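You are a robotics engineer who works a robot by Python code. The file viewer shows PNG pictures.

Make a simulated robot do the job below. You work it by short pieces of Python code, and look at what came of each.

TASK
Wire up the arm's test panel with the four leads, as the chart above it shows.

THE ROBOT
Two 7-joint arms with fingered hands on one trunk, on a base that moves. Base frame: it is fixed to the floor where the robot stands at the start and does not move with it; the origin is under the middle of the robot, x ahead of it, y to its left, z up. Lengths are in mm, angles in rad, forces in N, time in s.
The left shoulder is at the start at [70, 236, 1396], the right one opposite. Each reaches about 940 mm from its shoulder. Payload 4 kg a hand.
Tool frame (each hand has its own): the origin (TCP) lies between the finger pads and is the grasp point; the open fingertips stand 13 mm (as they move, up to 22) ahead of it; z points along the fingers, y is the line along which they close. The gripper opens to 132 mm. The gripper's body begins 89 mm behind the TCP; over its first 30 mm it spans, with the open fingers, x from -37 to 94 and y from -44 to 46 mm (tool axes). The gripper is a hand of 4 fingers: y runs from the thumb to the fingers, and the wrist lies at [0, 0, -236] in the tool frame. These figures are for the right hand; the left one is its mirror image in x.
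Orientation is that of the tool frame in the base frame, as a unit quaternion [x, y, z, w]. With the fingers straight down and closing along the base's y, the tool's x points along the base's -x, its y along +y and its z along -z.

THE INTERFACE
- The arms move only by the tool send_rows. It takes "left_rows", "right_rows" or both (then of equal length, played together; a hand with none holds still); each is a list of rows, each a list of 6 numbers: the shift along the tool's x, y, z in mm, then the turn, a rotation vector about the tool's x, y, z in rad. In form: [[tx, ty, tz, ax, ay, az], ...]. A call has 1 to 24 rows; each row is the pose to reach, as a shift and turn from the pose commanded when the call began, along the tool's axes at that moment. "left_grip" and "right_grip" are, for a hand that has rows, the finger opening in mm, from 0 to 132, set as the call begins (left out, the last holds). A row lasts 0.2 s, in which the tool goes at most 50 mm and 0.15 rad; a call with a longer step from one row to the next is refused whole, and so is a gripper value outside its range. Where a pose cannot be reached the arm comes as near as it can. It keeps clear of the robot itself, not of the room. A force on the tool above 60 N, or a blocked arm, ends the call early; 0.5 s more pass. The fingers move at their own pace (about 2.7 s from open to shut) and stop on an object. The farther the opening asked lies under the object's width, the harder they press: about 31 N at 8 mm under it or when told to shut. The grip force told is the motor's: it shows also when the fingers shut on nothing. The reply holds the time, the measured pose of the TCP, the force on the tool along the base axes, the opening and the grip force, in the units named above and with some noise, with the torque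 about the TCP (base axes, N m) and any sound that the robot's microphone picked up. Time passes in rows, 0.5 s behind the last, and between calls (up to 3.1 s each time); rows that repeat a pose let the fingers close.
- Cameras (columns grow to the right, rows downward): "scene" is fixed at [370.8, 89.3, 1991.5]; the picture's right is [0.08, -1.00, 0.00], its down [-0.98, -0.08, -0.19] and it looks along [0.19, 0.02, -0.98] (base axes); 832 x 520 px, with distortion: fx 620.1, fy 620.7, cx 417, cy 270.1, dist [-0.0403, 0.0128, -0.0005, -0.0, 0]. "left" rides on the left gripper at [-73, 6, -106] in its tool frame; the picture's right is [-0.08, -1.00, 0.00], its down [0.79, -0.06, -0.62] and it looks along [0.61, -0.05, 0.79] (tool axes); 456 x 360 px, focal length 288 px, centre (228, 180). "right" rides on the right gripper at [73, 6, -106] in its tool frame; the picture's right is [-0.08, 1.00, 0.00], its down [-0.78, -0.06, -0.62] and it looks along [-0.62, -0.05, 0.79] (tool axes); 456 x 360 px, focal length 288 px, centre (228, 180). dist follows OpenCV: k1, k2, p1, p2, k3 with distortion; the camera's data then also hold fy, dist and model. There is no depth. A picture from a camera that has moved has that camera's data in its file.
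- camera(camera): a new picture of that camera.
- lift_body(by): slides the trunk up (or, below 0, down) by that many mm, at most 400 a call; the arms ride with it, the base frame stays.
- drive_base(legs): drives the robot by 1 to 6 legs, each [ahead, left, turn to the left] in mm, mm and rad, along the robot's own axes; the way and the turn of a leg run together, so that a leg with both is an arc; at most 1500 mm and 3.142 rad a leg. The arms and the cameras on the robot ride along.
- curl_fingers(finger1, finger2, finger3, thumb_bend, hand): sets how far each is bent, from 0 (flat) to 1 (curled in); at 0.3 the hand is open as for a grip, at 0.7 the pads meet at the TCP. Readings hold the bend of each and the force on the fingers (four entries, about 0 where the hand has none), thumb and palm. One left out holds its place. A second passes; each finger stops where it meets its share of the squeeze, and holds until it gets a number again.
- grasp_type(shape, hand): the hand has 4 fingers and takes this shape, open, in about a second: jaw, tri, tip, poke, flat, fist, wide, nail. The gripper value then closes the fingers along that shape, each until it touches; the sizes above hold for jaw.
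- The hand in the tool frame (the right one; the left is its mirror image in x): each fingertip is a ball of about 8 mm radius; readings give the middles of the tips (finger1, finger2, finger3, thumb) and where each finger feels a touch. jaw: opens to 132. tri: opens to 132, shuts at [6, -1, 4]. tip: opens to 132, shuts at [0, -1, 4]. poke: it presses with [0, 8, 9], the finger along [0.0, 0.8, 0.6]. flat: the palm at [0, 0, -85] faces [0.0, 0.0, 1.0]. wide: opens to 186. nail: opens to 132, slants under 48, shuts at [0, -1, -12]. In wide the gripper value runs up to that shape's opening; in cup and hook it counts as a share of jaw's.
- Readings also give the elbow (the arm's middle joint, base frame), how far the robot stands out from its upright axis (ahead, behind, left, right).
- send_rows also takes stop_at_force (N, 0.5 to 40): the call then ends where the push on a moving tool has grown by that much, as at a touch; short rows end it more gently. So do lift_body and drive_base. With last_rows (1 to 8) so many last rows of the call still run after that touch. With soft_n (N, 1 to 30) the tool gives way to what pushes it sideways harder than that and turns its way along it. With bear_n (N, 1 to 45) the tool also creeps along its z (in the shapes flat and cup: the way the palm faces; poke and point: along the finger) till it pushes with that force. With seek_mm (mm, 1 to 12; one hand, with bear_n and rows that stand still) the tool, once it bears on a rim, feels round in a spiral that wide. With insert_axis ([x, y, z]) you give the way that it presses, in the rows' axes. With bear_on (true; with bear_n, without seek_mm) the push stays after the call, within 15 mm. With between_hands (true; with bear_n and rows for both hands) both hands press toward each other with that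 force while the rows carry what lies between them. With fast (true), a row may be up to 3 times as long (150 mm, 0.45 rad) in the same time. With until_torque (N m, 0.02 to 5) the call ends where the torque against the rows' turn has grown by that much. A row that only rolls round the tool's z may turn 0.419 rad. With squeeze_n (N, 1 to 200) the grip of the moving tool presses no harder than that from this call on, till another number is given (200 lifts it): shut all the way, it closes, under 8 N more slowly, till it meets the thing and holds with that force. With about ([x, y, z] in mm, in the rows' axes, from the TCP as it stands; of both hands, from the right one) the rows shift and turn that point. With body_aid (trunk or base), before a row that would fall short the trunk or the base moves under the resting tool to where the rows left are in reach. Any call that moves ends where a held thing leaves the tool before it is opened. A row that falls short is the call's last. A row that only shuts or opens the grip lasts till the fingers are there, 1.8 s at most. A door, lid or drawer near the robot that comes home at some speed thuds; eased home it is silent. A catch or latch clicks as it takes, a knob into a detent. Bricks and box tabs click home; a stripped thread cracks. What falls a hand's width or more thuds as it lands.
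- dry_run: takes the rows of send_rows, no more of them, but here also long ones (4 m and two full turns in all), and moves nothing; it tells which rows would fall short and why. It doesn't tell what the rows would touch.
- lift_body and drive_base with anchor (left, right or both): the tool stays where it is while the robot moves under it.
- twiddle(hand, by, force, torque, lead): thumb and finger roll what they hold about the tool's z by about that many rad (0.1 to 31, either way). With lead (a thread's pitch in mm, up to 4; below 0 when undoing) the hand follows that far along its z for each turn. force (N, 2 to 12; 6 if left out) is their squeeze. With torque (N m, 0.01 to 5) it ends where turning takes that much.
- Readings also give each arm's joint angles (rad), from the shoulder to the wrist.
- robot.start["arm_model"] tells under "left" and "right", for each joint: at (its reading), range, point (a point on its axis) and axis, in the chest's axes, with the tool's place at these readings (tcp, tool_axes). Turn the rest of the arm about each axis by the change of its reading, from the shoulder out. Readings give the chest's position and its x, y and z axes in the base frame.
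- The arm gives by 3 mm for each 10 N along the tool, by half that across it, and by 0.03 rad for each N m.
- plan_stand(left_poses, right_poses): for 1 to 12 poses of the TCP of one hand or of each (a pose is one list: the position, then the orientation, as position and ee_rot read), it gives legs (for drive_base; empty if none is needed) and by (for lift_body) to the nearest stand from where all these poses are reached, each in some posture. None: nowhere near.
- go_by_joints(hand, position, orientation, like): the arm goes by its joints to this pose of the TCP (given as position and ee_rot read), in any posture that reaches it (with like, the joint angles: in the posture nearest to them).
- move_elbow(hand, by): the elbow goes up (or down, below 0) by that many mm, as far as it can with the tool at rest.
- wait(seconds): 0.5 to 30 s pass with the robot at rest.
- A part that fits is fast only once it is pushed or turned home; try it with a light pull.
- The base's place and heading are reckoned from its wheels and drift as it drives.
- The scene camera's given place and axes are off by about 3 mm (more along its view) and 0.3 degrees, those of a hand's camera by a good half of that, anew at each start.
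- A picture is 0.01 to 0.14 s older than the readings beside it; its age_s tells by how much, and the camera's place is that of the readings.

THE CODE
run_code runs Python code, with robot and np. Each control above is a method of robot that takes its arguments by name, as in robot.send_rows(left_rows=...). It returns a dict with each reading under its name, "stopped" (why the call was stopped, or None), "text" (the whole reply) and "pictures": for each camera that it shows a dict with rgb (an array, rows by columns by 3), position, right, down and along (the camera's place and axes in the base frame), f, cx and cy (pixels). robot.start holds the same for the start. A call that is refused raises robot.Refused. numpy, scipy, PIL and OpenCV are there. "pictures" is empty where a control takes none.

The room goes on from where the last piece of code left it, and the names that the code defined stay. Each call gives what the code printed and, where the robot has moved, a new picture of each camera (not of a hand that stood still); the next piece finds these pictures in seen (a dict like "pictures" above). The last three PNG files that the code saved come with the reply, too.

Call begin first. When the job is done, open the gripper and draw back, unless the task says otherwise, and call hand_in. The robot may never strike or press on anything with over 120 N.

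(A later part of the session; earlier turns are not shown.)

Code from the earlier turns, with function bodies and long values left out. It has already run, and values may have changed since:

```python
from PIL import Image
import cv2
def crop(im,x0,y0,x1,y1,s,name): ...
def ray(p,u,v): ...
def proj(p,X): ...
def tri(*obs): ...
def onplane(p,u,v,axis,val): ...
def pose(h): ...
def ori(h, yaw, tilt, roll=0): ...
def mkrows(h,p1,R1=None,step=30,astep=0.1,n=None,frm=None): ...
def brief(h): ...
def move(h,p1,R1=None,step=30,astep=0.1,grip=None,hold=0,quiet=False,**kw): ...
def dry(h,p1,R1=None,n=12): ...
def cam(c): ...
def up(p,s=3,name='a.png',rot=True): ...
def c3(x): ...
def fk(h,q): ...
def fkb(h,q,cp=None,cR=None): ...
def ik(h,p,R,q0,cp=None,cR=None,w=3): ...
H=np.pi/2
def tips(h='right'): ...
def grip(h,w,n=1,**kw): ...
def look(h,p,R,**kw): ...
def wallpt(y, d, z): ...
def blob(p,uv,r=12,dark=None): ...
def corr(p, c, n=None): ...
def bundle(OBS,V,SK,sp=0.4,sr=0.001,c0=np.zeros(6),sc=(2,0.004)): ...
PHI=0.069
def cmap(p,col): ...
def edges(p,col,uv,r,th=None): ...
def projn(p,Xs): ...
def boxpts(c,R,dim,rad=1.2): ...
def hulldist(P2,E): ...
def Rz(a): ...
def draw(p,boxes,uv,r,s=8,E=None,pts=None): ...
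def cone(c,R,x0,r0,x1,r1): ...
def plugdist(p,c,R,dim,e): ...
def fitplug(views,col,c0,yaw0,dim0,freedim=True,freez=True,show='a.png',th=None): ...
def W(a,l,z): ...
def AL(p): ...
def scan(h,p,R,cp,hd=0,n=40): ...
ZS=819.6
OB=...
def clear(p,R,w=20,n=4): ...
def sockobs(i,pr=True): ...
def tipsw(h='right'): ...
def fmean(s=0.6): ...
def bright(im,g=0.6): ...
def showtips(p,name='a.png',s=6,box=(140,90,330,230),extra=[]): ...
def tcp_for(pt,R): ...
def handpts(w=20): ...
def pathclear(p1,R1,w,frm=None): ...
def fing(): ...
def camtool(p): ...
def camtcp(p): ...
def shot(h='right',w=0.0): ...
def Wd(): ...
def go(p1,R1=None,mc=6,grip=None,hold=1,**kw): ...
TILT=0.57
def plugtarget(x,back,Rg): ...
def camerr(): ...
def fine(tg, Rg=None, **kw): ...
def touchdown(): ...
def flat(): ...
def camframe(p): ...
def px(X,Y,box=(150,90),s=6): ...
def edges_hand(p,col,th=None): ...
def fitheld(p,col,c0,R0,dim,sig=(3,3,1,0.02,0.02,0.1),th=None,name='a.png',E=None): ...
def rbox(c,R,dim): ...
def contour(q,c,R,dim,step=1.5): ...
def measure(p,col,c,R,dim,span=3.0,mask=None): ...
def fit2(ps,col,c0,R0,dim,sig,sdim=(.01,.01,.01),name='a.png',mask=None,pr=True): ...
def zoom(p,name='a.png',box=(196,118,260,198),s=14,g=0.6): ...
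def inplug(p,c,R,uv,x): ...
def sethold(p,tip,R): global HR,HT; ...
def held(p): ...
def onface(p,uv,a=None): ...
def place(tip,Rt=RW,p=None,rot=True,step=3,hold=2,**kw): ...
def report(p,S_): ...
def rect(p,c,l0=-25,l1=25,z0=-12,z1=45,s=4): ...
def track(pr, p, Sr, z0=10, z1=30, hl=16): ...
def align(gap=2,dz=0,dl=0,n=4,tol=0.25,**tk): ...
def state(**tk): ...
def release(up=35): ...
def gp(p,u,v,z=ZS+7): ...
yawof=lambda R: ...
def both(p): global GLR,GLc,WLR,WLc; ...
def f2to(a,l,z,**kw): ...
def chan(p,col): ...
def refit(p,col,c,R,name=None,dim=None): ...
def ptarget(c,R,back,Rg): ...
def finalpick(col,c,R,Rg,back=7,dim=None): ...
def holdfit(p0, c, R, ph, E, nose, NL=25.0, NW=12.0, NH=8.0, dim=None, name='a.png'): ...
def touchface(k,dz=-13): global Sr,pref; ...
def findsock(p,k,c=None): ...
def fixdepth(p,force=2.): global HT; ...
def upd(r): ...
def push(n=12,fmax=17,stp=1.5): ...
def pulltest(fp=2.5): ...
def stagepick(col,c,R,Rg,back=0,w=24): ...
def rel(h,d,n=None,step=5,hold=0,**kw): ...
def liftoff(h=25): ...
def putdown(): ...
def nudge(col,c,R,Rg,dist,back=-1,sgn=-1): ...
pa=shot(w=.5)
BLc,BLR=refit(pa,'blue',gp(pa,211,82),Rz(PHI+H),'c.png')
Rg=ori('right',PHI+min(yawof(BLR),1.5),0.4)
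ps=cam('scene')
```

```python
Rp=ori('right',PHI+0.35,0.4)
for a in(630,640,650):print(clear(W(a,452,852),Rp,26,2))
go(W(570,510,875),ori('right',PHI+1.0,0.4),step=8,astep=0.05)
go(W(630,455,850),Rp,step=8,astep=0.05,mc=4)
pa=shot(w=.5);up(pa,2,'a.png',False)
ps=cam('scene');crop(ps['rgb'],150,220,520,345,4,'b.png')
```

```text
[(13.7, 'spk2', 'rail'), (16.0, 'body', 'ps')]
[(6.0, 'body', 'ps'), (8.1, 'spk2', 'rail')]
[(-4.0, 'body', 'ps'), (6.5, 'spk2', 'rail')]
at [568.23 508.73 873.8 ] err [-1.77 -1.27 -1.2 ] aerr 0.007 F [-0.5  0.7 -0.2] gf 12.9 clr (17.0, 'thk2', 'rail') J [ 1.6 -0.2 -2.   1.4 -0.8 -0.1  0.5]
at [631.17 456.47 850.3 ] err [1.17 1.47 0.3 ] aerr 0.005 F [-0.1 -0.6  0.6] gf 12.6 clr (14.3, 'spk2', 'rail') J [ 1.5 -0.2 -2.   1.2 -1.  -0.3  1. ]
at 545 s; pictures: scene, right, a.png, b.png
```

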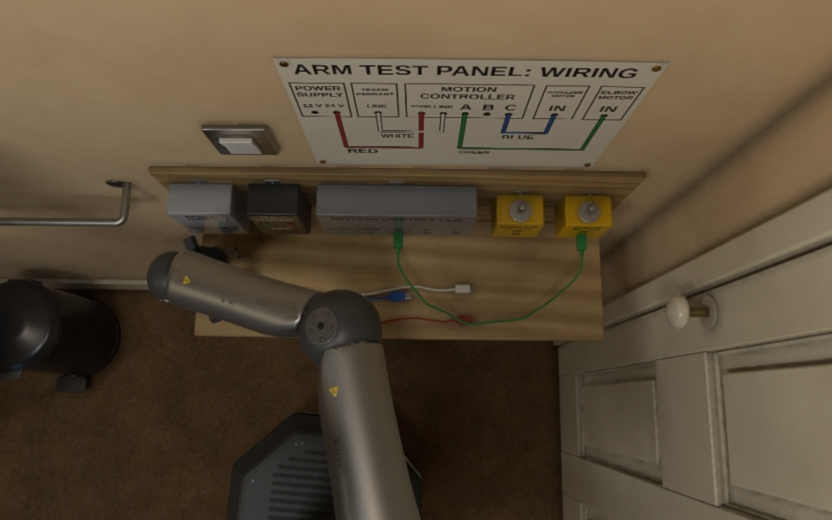

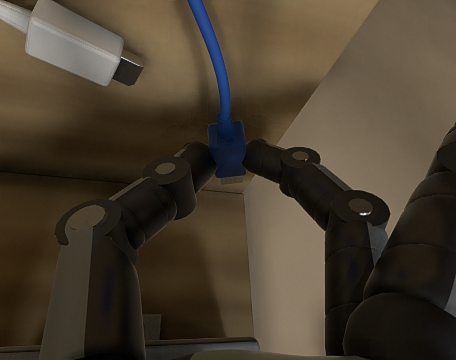

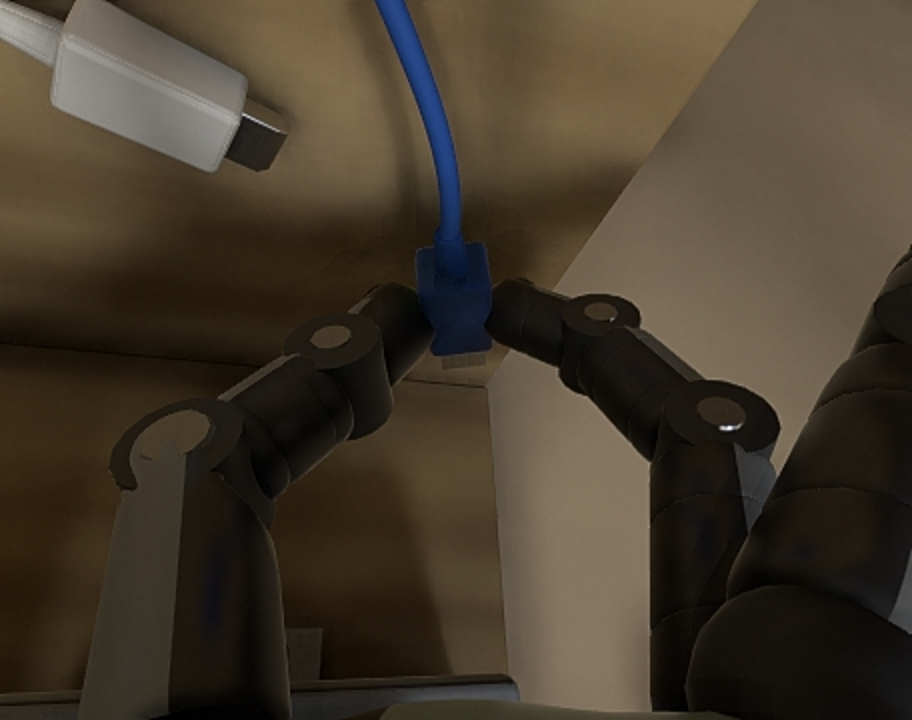

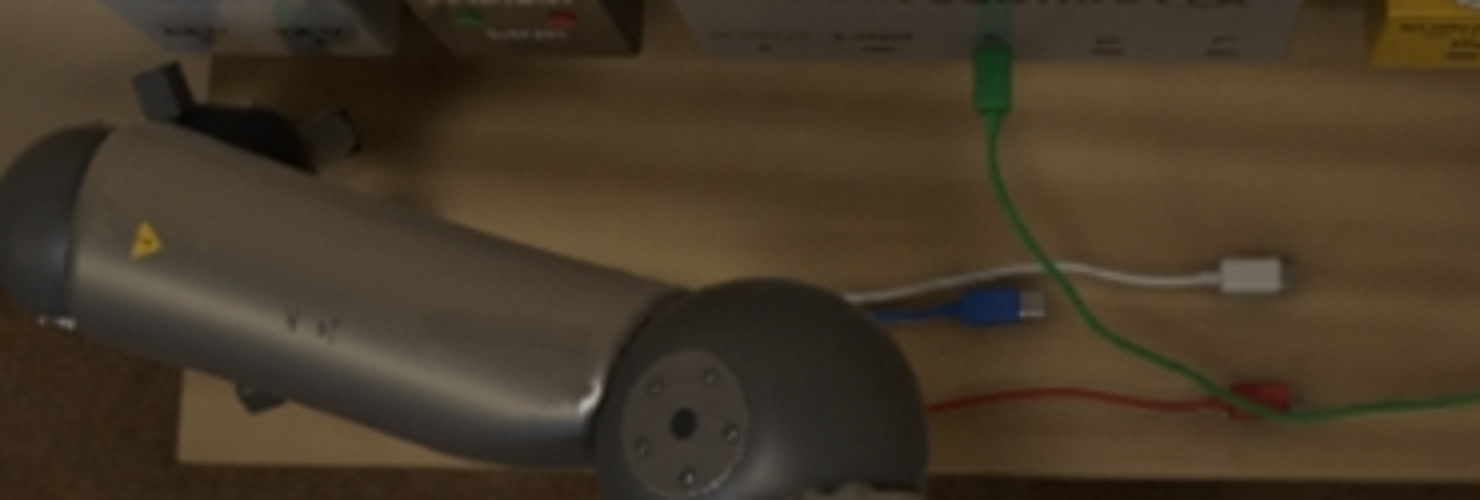

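```python
print([AL(gp(pa,u/2,v/2,ZS+0.5)) for u,v in[(757,0),(556,288),(487,388)]])
go(W(633,452,843),Rp,step=4,mc=4)
putdown()
go(W(560,420,890),Rp,mc=3,step=15)
pb=shot(w=.5);up(pb,2,'b.png',False)
go(W(530,230,905),ori('right',PHI-0.7,0.45),grip=26)
Rg=ori('right',PHI-1.35,TILT)
dry('right',W(556,112,836),Rg)
go(W(545,150,875),ori('right',PHI-1.3,TILT),step=15)
pa=shot(w=.5);up(pa,3,'a.png',False)
```

```text
[array([566.32, 494.15, 820.1 ]), array([653.17, 494.88, 820.1 ]), array([722.13, 495.77, 820.1 ])]
at [633.76 451.88 843.2 ] err [ 0.76 -0.12  0.2 ] aerr 0.005 F [ 0.4  0.4 -0.1] gf 12.8 clr (12.4, 'spk2', 'rail') J [ 1.5 -0.2 -2.   1.2 -1.  -0.3  1. ]
  >> stopped in row 20 (right hand): the force on the tool changed by as much as was asked; the commanded pose now lies on the row's line, as far along as the tool got
w 102.8 gf 13.3 ff [0.1, 13.3, 0.0, 0.0, 13.3, 0.1] touch [None, [-0.4, 8.0, 4.6], None, [-0.6, -7.9, 3.0]] tips [0.6, 12.7, 4.4] [0.1, -14.1, 2.8] F [-0.6, 0.2, 0.0] p [632.61 449.75 834.8 ]
at [559.18 419.95 889.7 ] err [-0.82 -0.05 -0.3 ] aerr 0.007 F [ 0.9 -0.4  0.2] gf 0.1 clr (9.6, 'spk2', 'rail') J [ 1.6 -0.1 -1.9  1.7 -1.1 -0.4  1.3]
at [529.12 231.57 903.9 ] err [-0.88  1.57 -1.1 ] aerr 0.01 F [0.2 0.8 0.4] gf 0.1 clr (37.9, 'sp', 'pend') J [ 1.9 -0.  -2.2  1.9 -1.3 -0.2  2.6]
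every row is in reach
right fingertips at the last pose, as now bent (base frame): [[639.0, 204.0, 834.0], [568.0, 153.0, 832.0], [650.0, 167.0, 859.0], [527.0, 141.0, 833.0]]
at [544.89 149.29 874.3 ] err [-0.11 -0.71 -0.7 ] aerr 0.005 F [ 0.8 -0.8 -1.2] gf 0.0 clr (17.1, 'sp', 'ctrl') J [ 1.8 -0.1 -2.3  1.7 -1.4  0.   2.9]
at 562 s; pictures: scene, right, b.png, a.png
```

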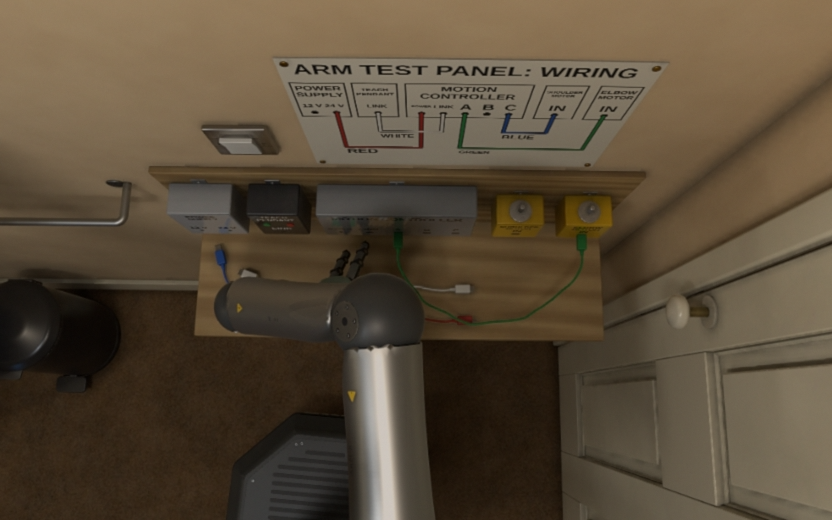

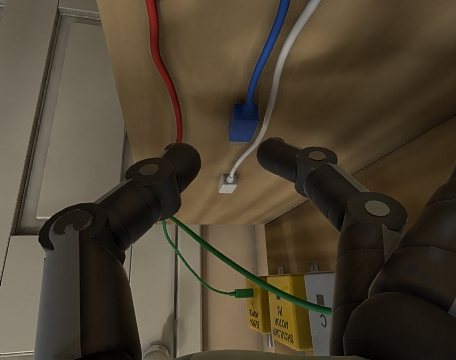

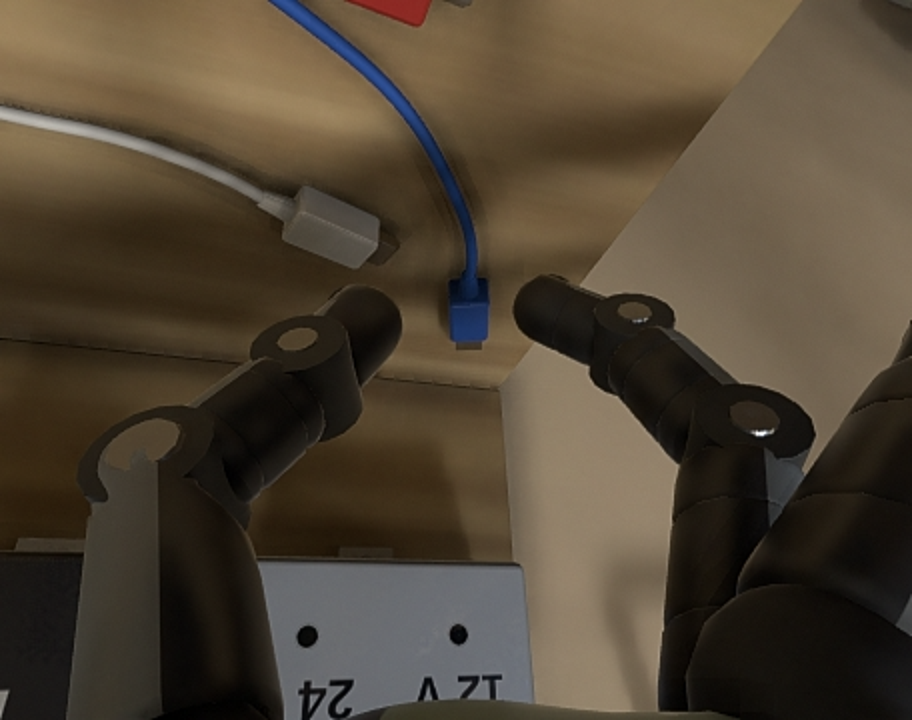

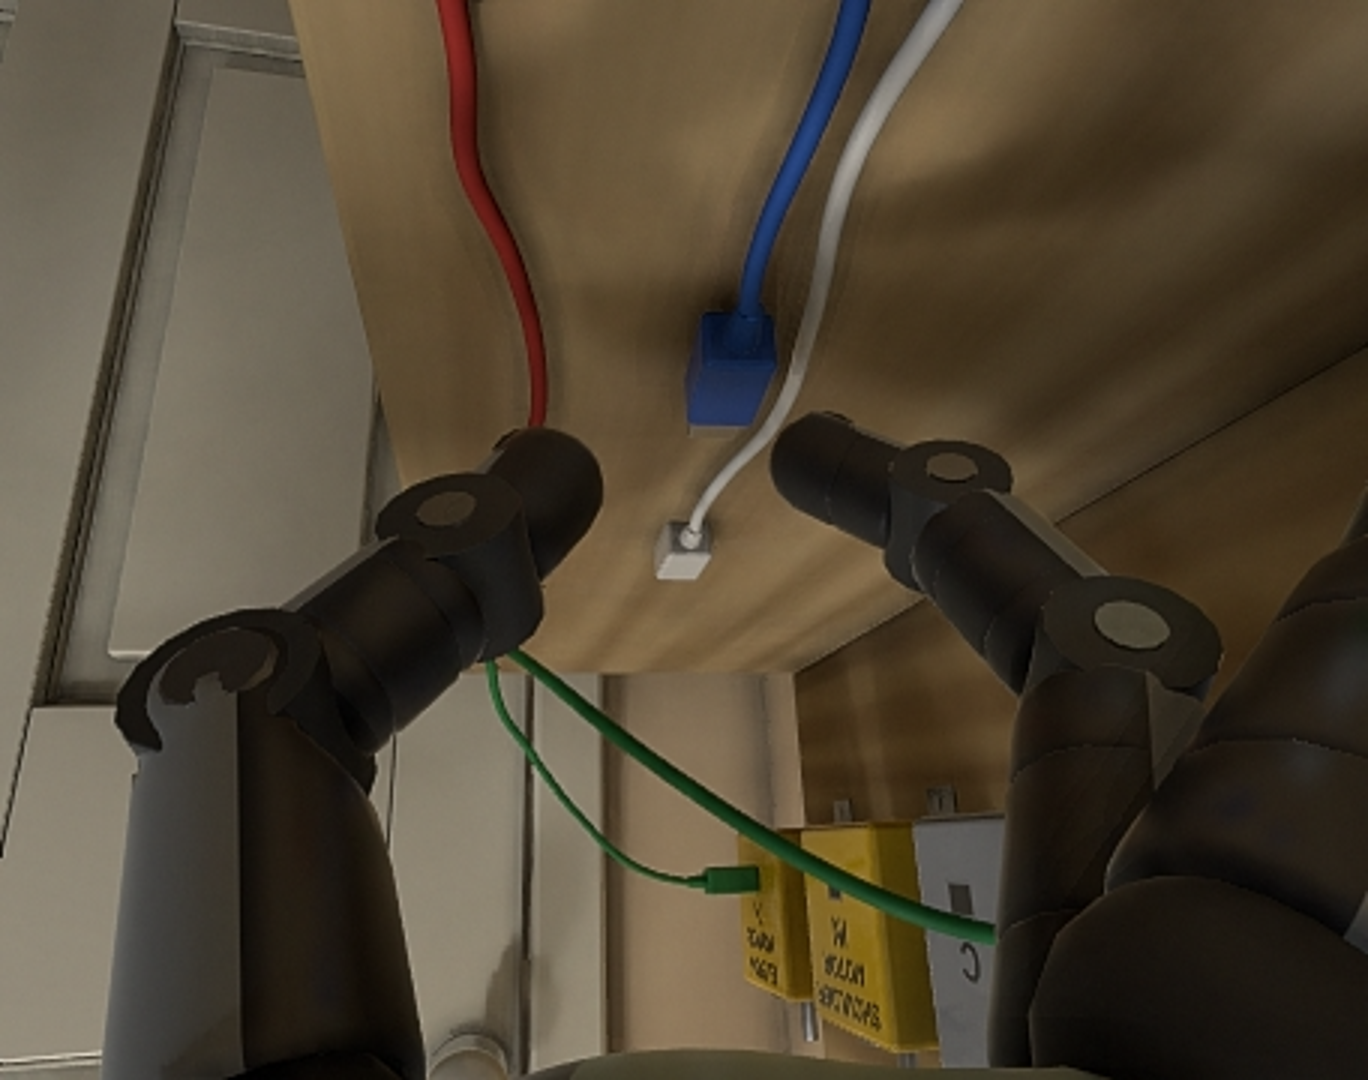

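```python
import inspect
print(OB)
pa=shot(w=.5);up(pa,3,'a.png',False)
s=cam('scene');Image.fromarray(cv2.resize(s['rgb'],None,fx=2,fy=2,interpolation=cv2.INTER_CUBIC)).save('b.png')
c,R=refit(pa,'blue',gp(pa,243,123),Rz(PHI-1.47),'c.png')
```

```text
{'ctrl': ([660.0, -24, 922], [720, 233, 1041]), 'pend': ([655.0, 259, 922], [720, 348, 1058]), 'ps': ([660.0, 362, 922], [720, 483, 1050]), 'sh': ([660.0, -145, 922], [720, -57, 1040]), 'el': ([660.0, -261, 922], [720, -173, 1040]), 'wall': ([718, -900, 0], [900, 2000, 2500]), 'shelf': ([488, -290, 790], [720, 490, 819.6]), 'knob': ([483, -400, 900], [550, -320, 1080]), 'door': ([-400, -600, 0], [720, -385, 2100]), 'p_el': ([622, -226, 938], [661, -207, 953]), 'p_A': ([622, 94, 938], [661, 113, 953]), 'rail': ([625, 520, 930], [720, 1300, 1100])}
blue [567.55 106.   826.88] yaw -1.48
at 563 s; pictures: scene, a.png, b.png, c.png
```

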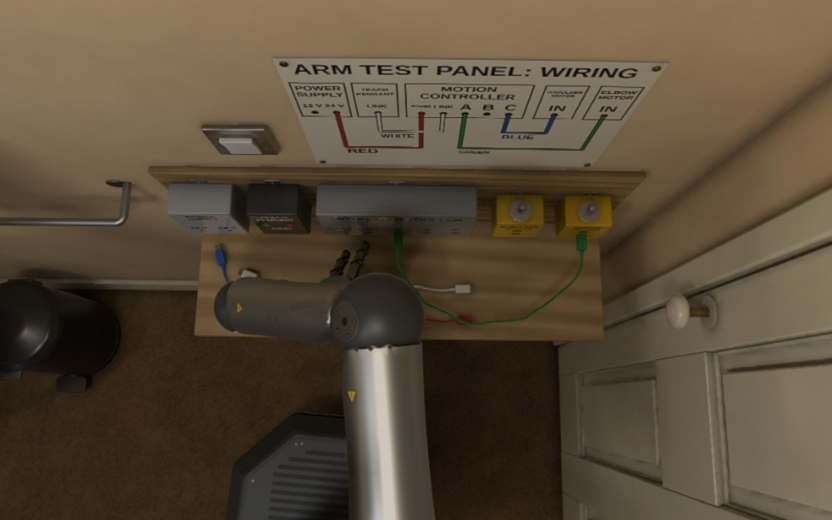

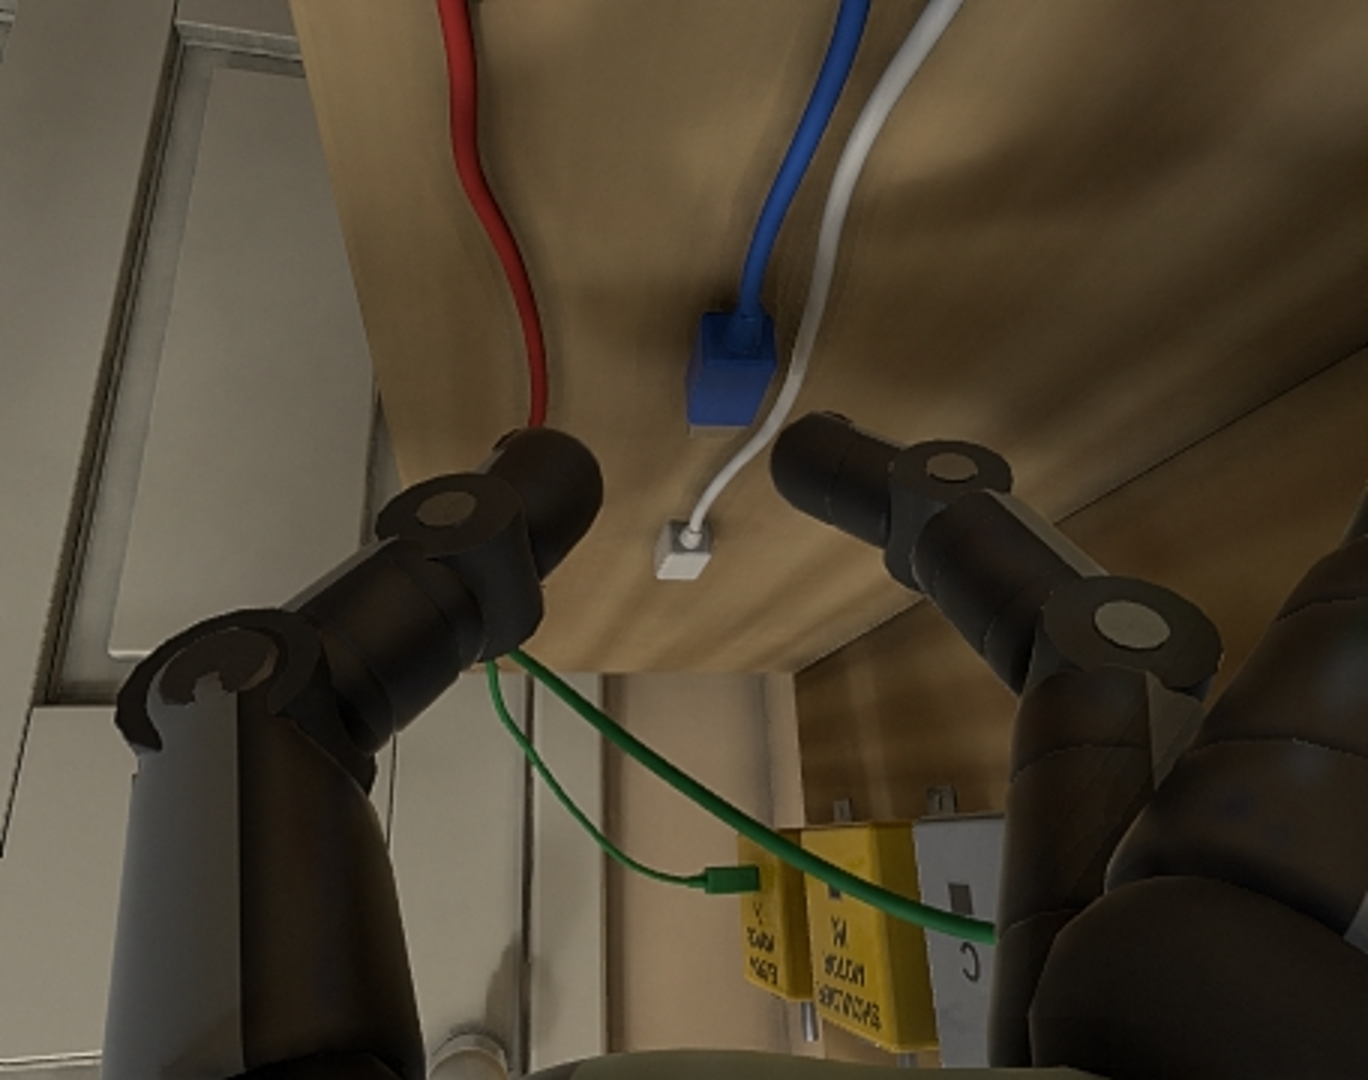

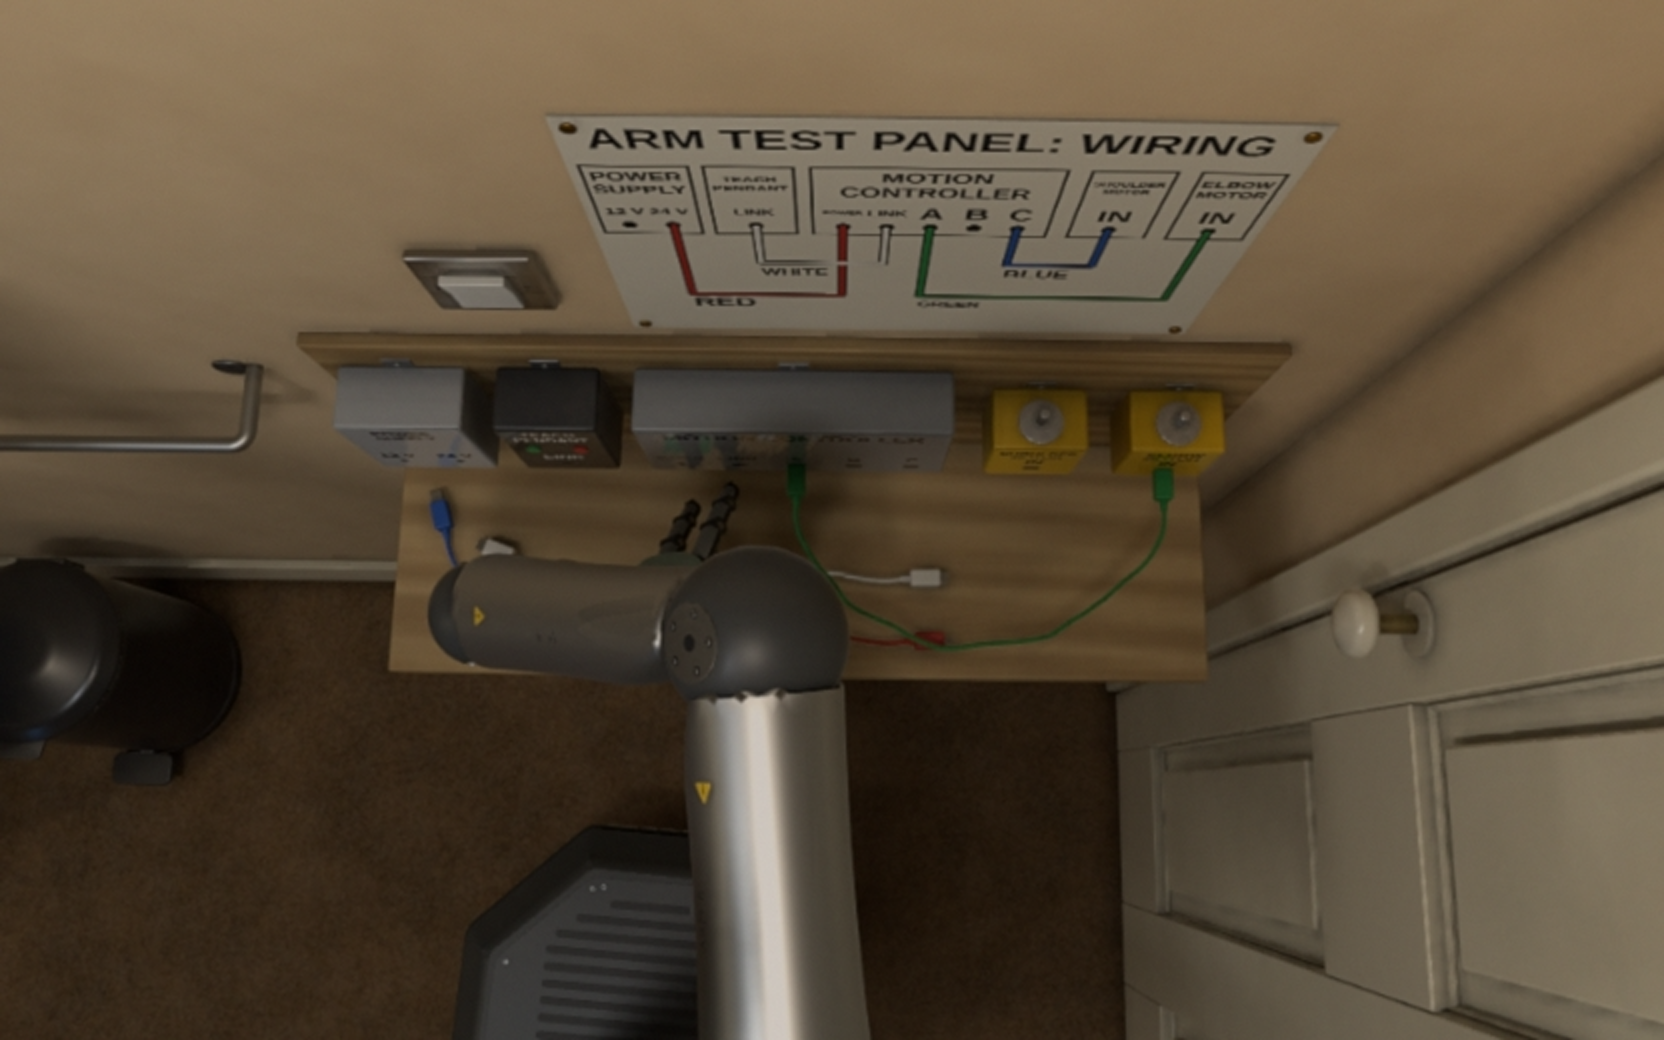

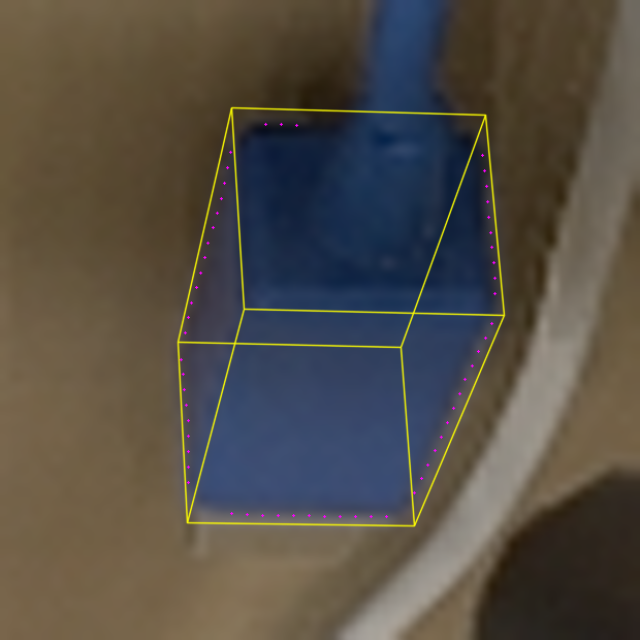

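```python
Rg=ori('right',PHI-1.40,TILT)
tg=ptarget(c,R,-1,Rg)+[0,0,20]
print(AL(tg),clear(tg,Rg,26,3));print(dry('right',tg,Rg))
go(tg,Rg,step=8,grip=26,hold=2)
p=shot(w=.5);up(p,3,'b.png',False);c,R=refit(p,'blue',c,R,'a.png')
```

```text
[568.03 107.48 855.6 ] [(13.8, 'spk3', 'p_A'), (14.2, 'spk', 'ctrl'), (15.5, 'spk2', 'p_A')]
every row is in reach
right fingertips at the last pose, as now bent (base frame): [[653.0, 196.0, 854.0], [580.0, 149.0, 852.0], [662.0, 158.0, 879.0], [539.0, 139.0, 853.0]]
{'stopped': None, 'text': 'every row is in reach\nright fingertips at the last pose, as now bent (base frame): [[653.0, 196.0, 854.0], [580.0, 149.0, 852.0], [662.0, 158.0, 879.0], [539.0, 139.0, 853.0]]', 'every row is in reach': '', 'right fingertips at the last pose, as now bent (base frame)': [[653.0, 196.0, 854.0], [580.0, 149.0, 852.0], [662.0, 158.0, 879.0], [539.0, 139.0, 853.0]], 'pictures': {}}
at [567.96 107.4  856.8 ] err [-0.07 -0.08  1.2 ] aerr 0.006 F [ 0.6  0.  -0.1] gf 0.1 clr (13.6, 'spk', 'ctrl') J [ 1.7 -0.  -2.4  1.6 -1.3  0.   2.9]
blue [566.74 105.61 826.85] yaw -1.492
at 565 s; pictures: scene, right, b.png, a.png
```

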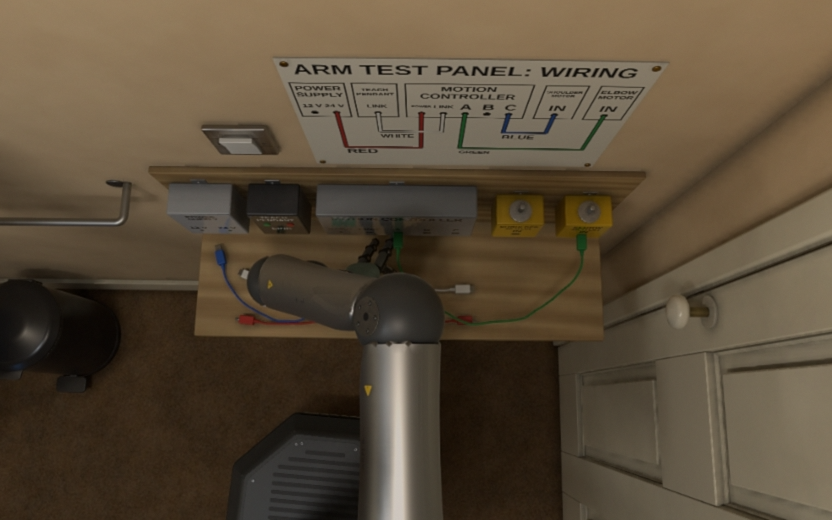

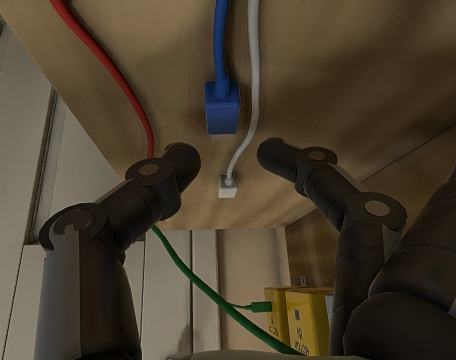

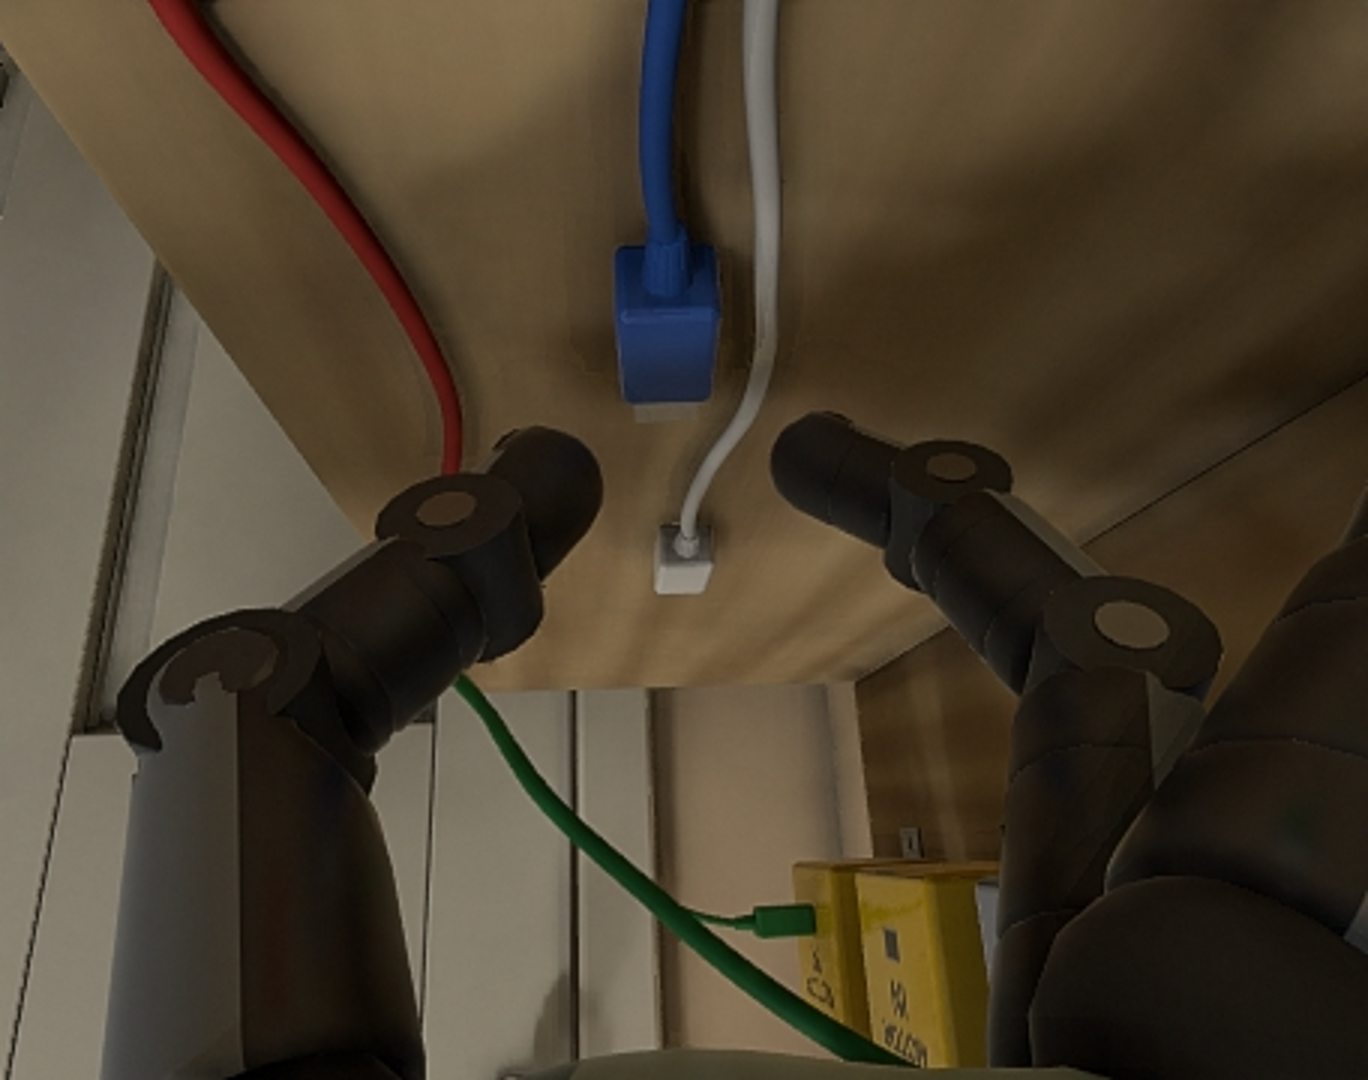

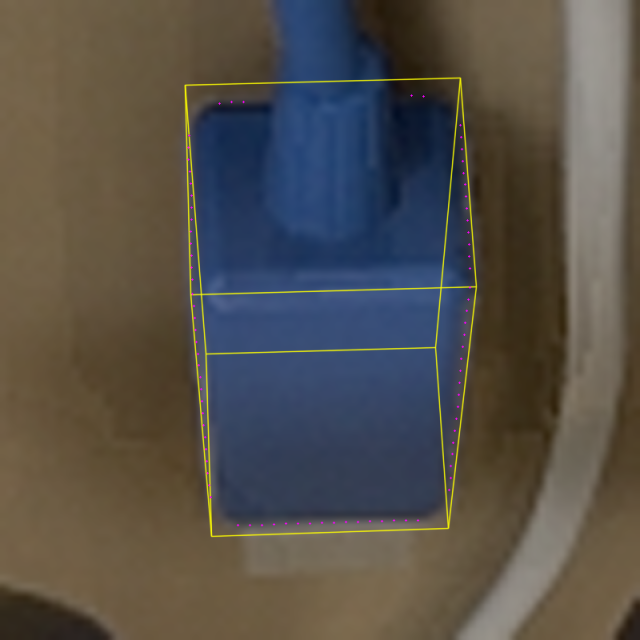

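```python
c,R=nudge('blue',c,R,Rg,12);fing();p=shot();up(p,3,'c.png',False)
```

```text
blue [557.76 101.07 826.92] yaw -1.449
w 25.3 gf 0.1 ff [0.0, 0.0, 0.1, 0.0, 0.1, 0.0] touch None tips [-1.1, 20.4, 6.7] [-0.2, -21.8, 3.8] F [0.4, -0.2, 0.1] p [553.98 105.26 838.2 ]
at 572 s; pictures: scene, right, b.png, a.png, c.png
```

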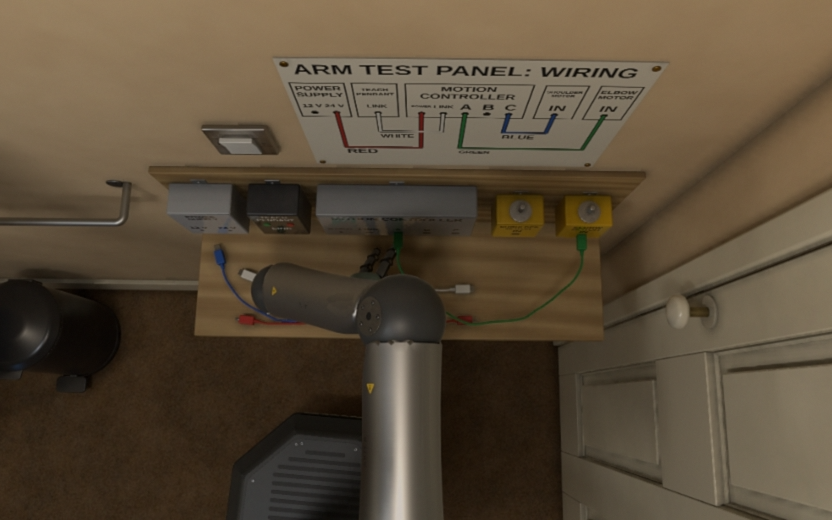

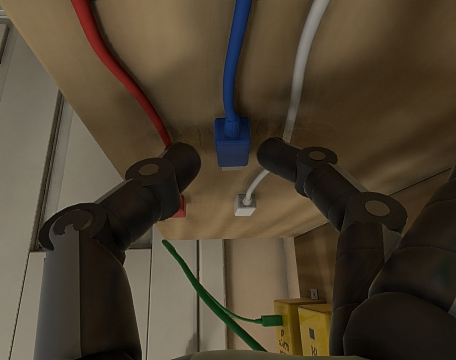

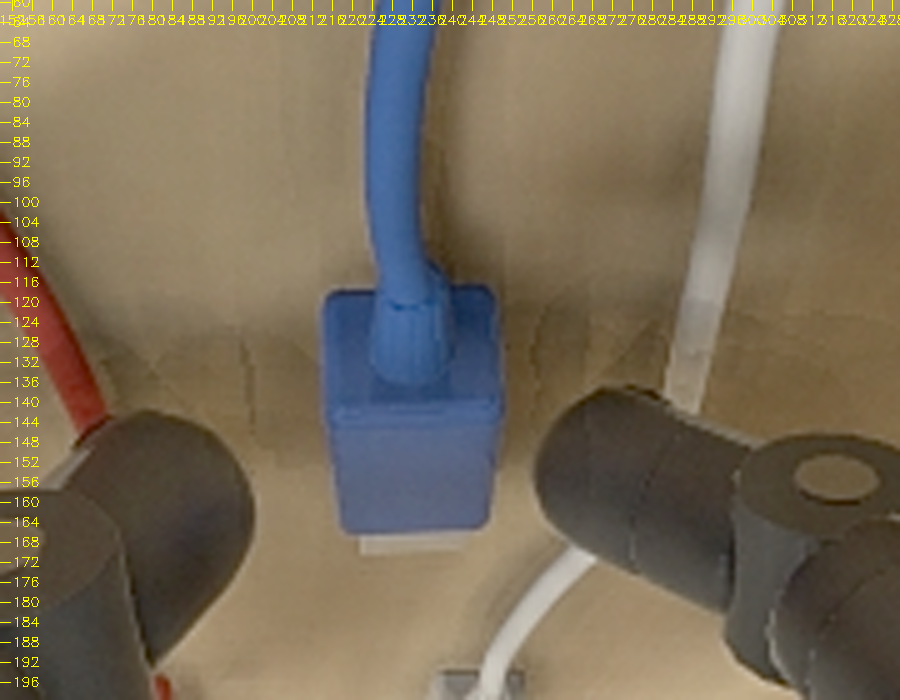

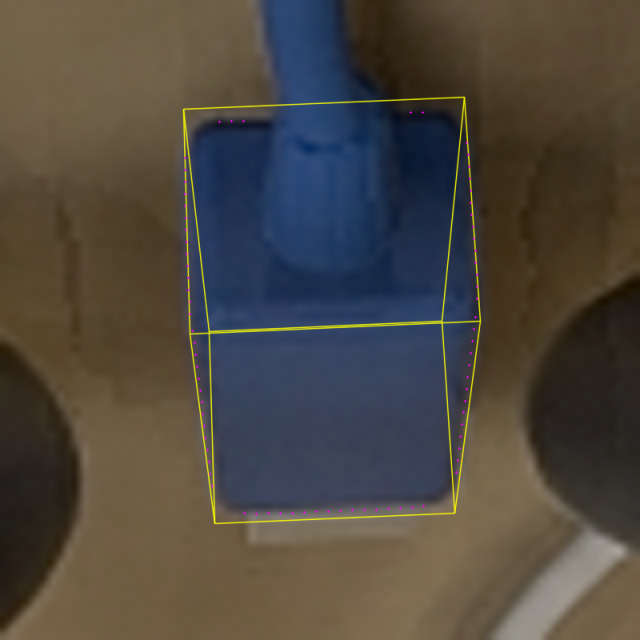

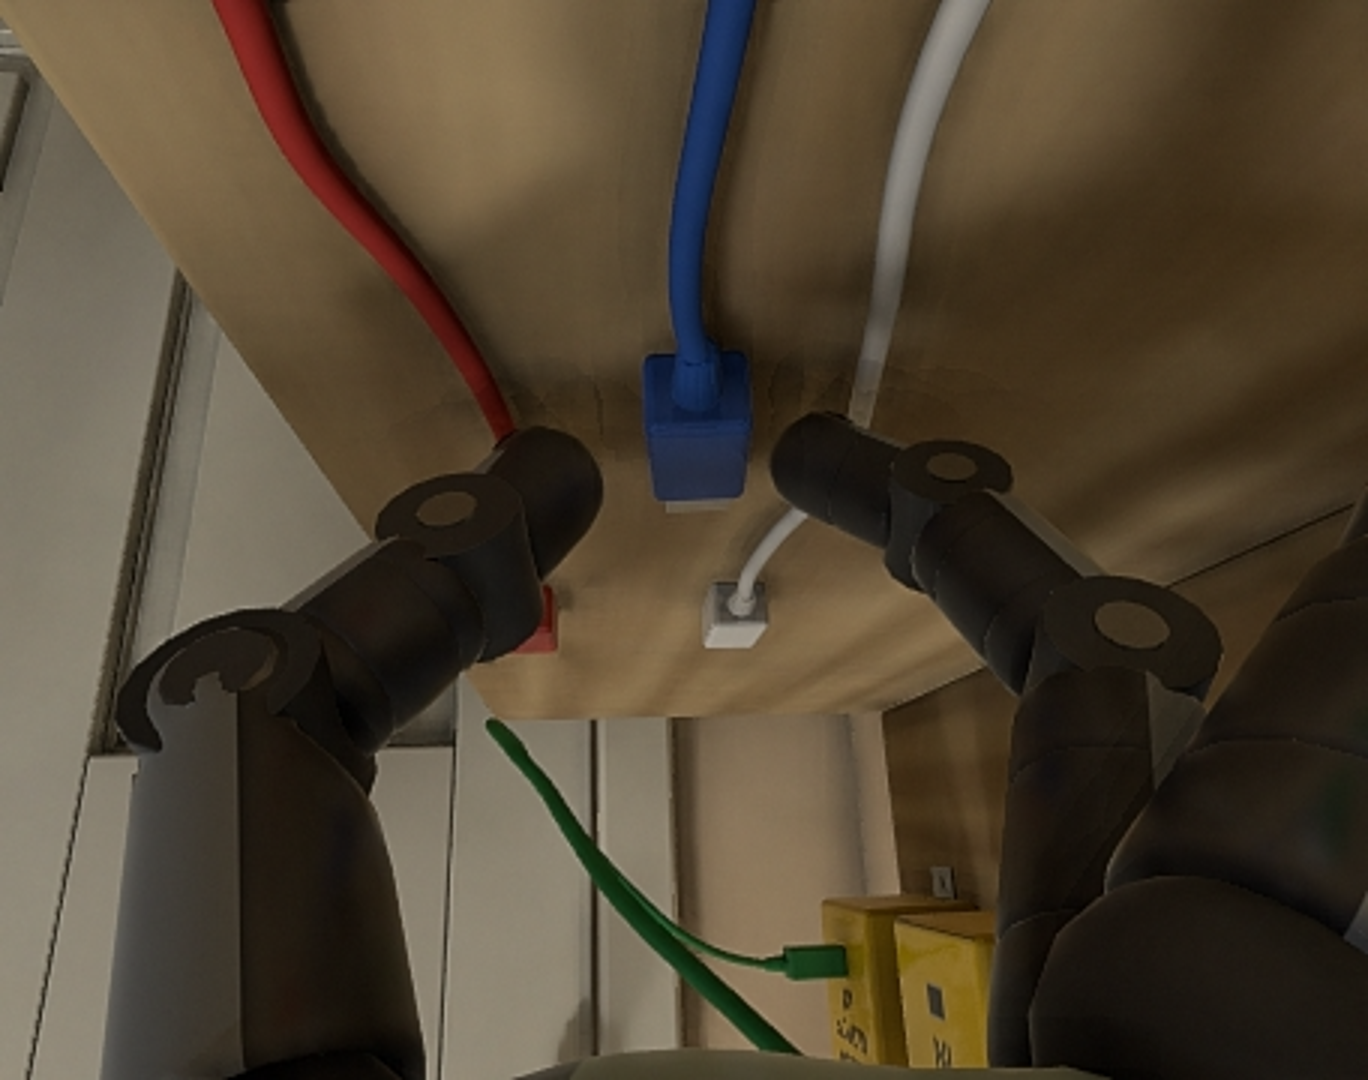

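```python
fine(ptarget(c,R,7,Rg)+[0,0,4],Rg,stop_at_force=3)
grip('right',22,2);fing()
c,R,p0,pg,ph=finalpick('blue',c,R,Rg)
ims=[zoom(q,None,box=(170,90,300,200),s=5) for q in (p0,pg,ph)]
Image.fromarray(np.hstack(ims)).save('b.png')
```

```text
w 21.9 gf 0.1 ff [0.1, 0.0, 0.0, 0.1, 0.0, 0.0] touch None tips [-0.5, 18.8, 4.8] [0.6, -18.9, 3.5] F [0.4, 0.5, 0.0] p [556.9  111.27 839.3 ]
blue [556.46  99.58 826.93] yaw -1.449
err [-1.05 -3.6  -1.15]
  >> stopped in row 12 (right hand): the force on the tool changed by as much as was asked; the commanded pose now lies on the row's line, as far along as the tool got
w 22.1 gf 0.1 ff [0.0, 0.0, 0.0, 0.0, 2.1, 0.0] touch [None, None, None, [6.0, -22.7, 14.6]] tips [0.2, 19.3, 5.0] [-0.2, -20.7, 3.8] F [0.2, -0.1, 2.2] p [556.47 109.49 834.7 ]
blue [556.46 100.5  826.95] yaw -1.449
w 12.8 gf 29.2 ff [3.3, 19.3, 0.0, 0.0, 19.2, 0.1] touch [[25.5, 88.4, 3.6], [0.6, 5.7, 4.3], None, [0.1, -8.4, 3.2]] tips [-0.2, 11.7, 3.2] [0.4, -14.9, 3.3] F [0.3, 0.6, 3.2] p [558.21 109.98 837.1 ]
w 12.3 gf 13.9 ff [0.0, 13.0, 0.0, 0.0, 12.9, 0.1] touch [None, [-0.2, 7.9, 3.7], None, [-0.4, -8.1, 2.5]] tips [-0.4, 12.4, 5.3] [0.4, -14.9, 3.3] F [0.2, 0.0, 0.9] p [556.55 109.19 850.7 ]
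[22.9, 103.5, -12.3] [-22.2, 104.3, -13.7]
w 106.9 gf 13.5 ff [0.0, 13.0, 0.0, 0.0, 13.0, 0.1] touch [None, [0.2, 8.6, 4.0], None, [0.3, -8.8, 3.2]] tips [-0.4, 12.4, 5.3] [0.4, -14.9, 3.3] F [-0.2, -0.7, -0.7] p [556.65 109.18 850.7 ]
at 586 s; pictures: scene, right, a.png, b.png
```

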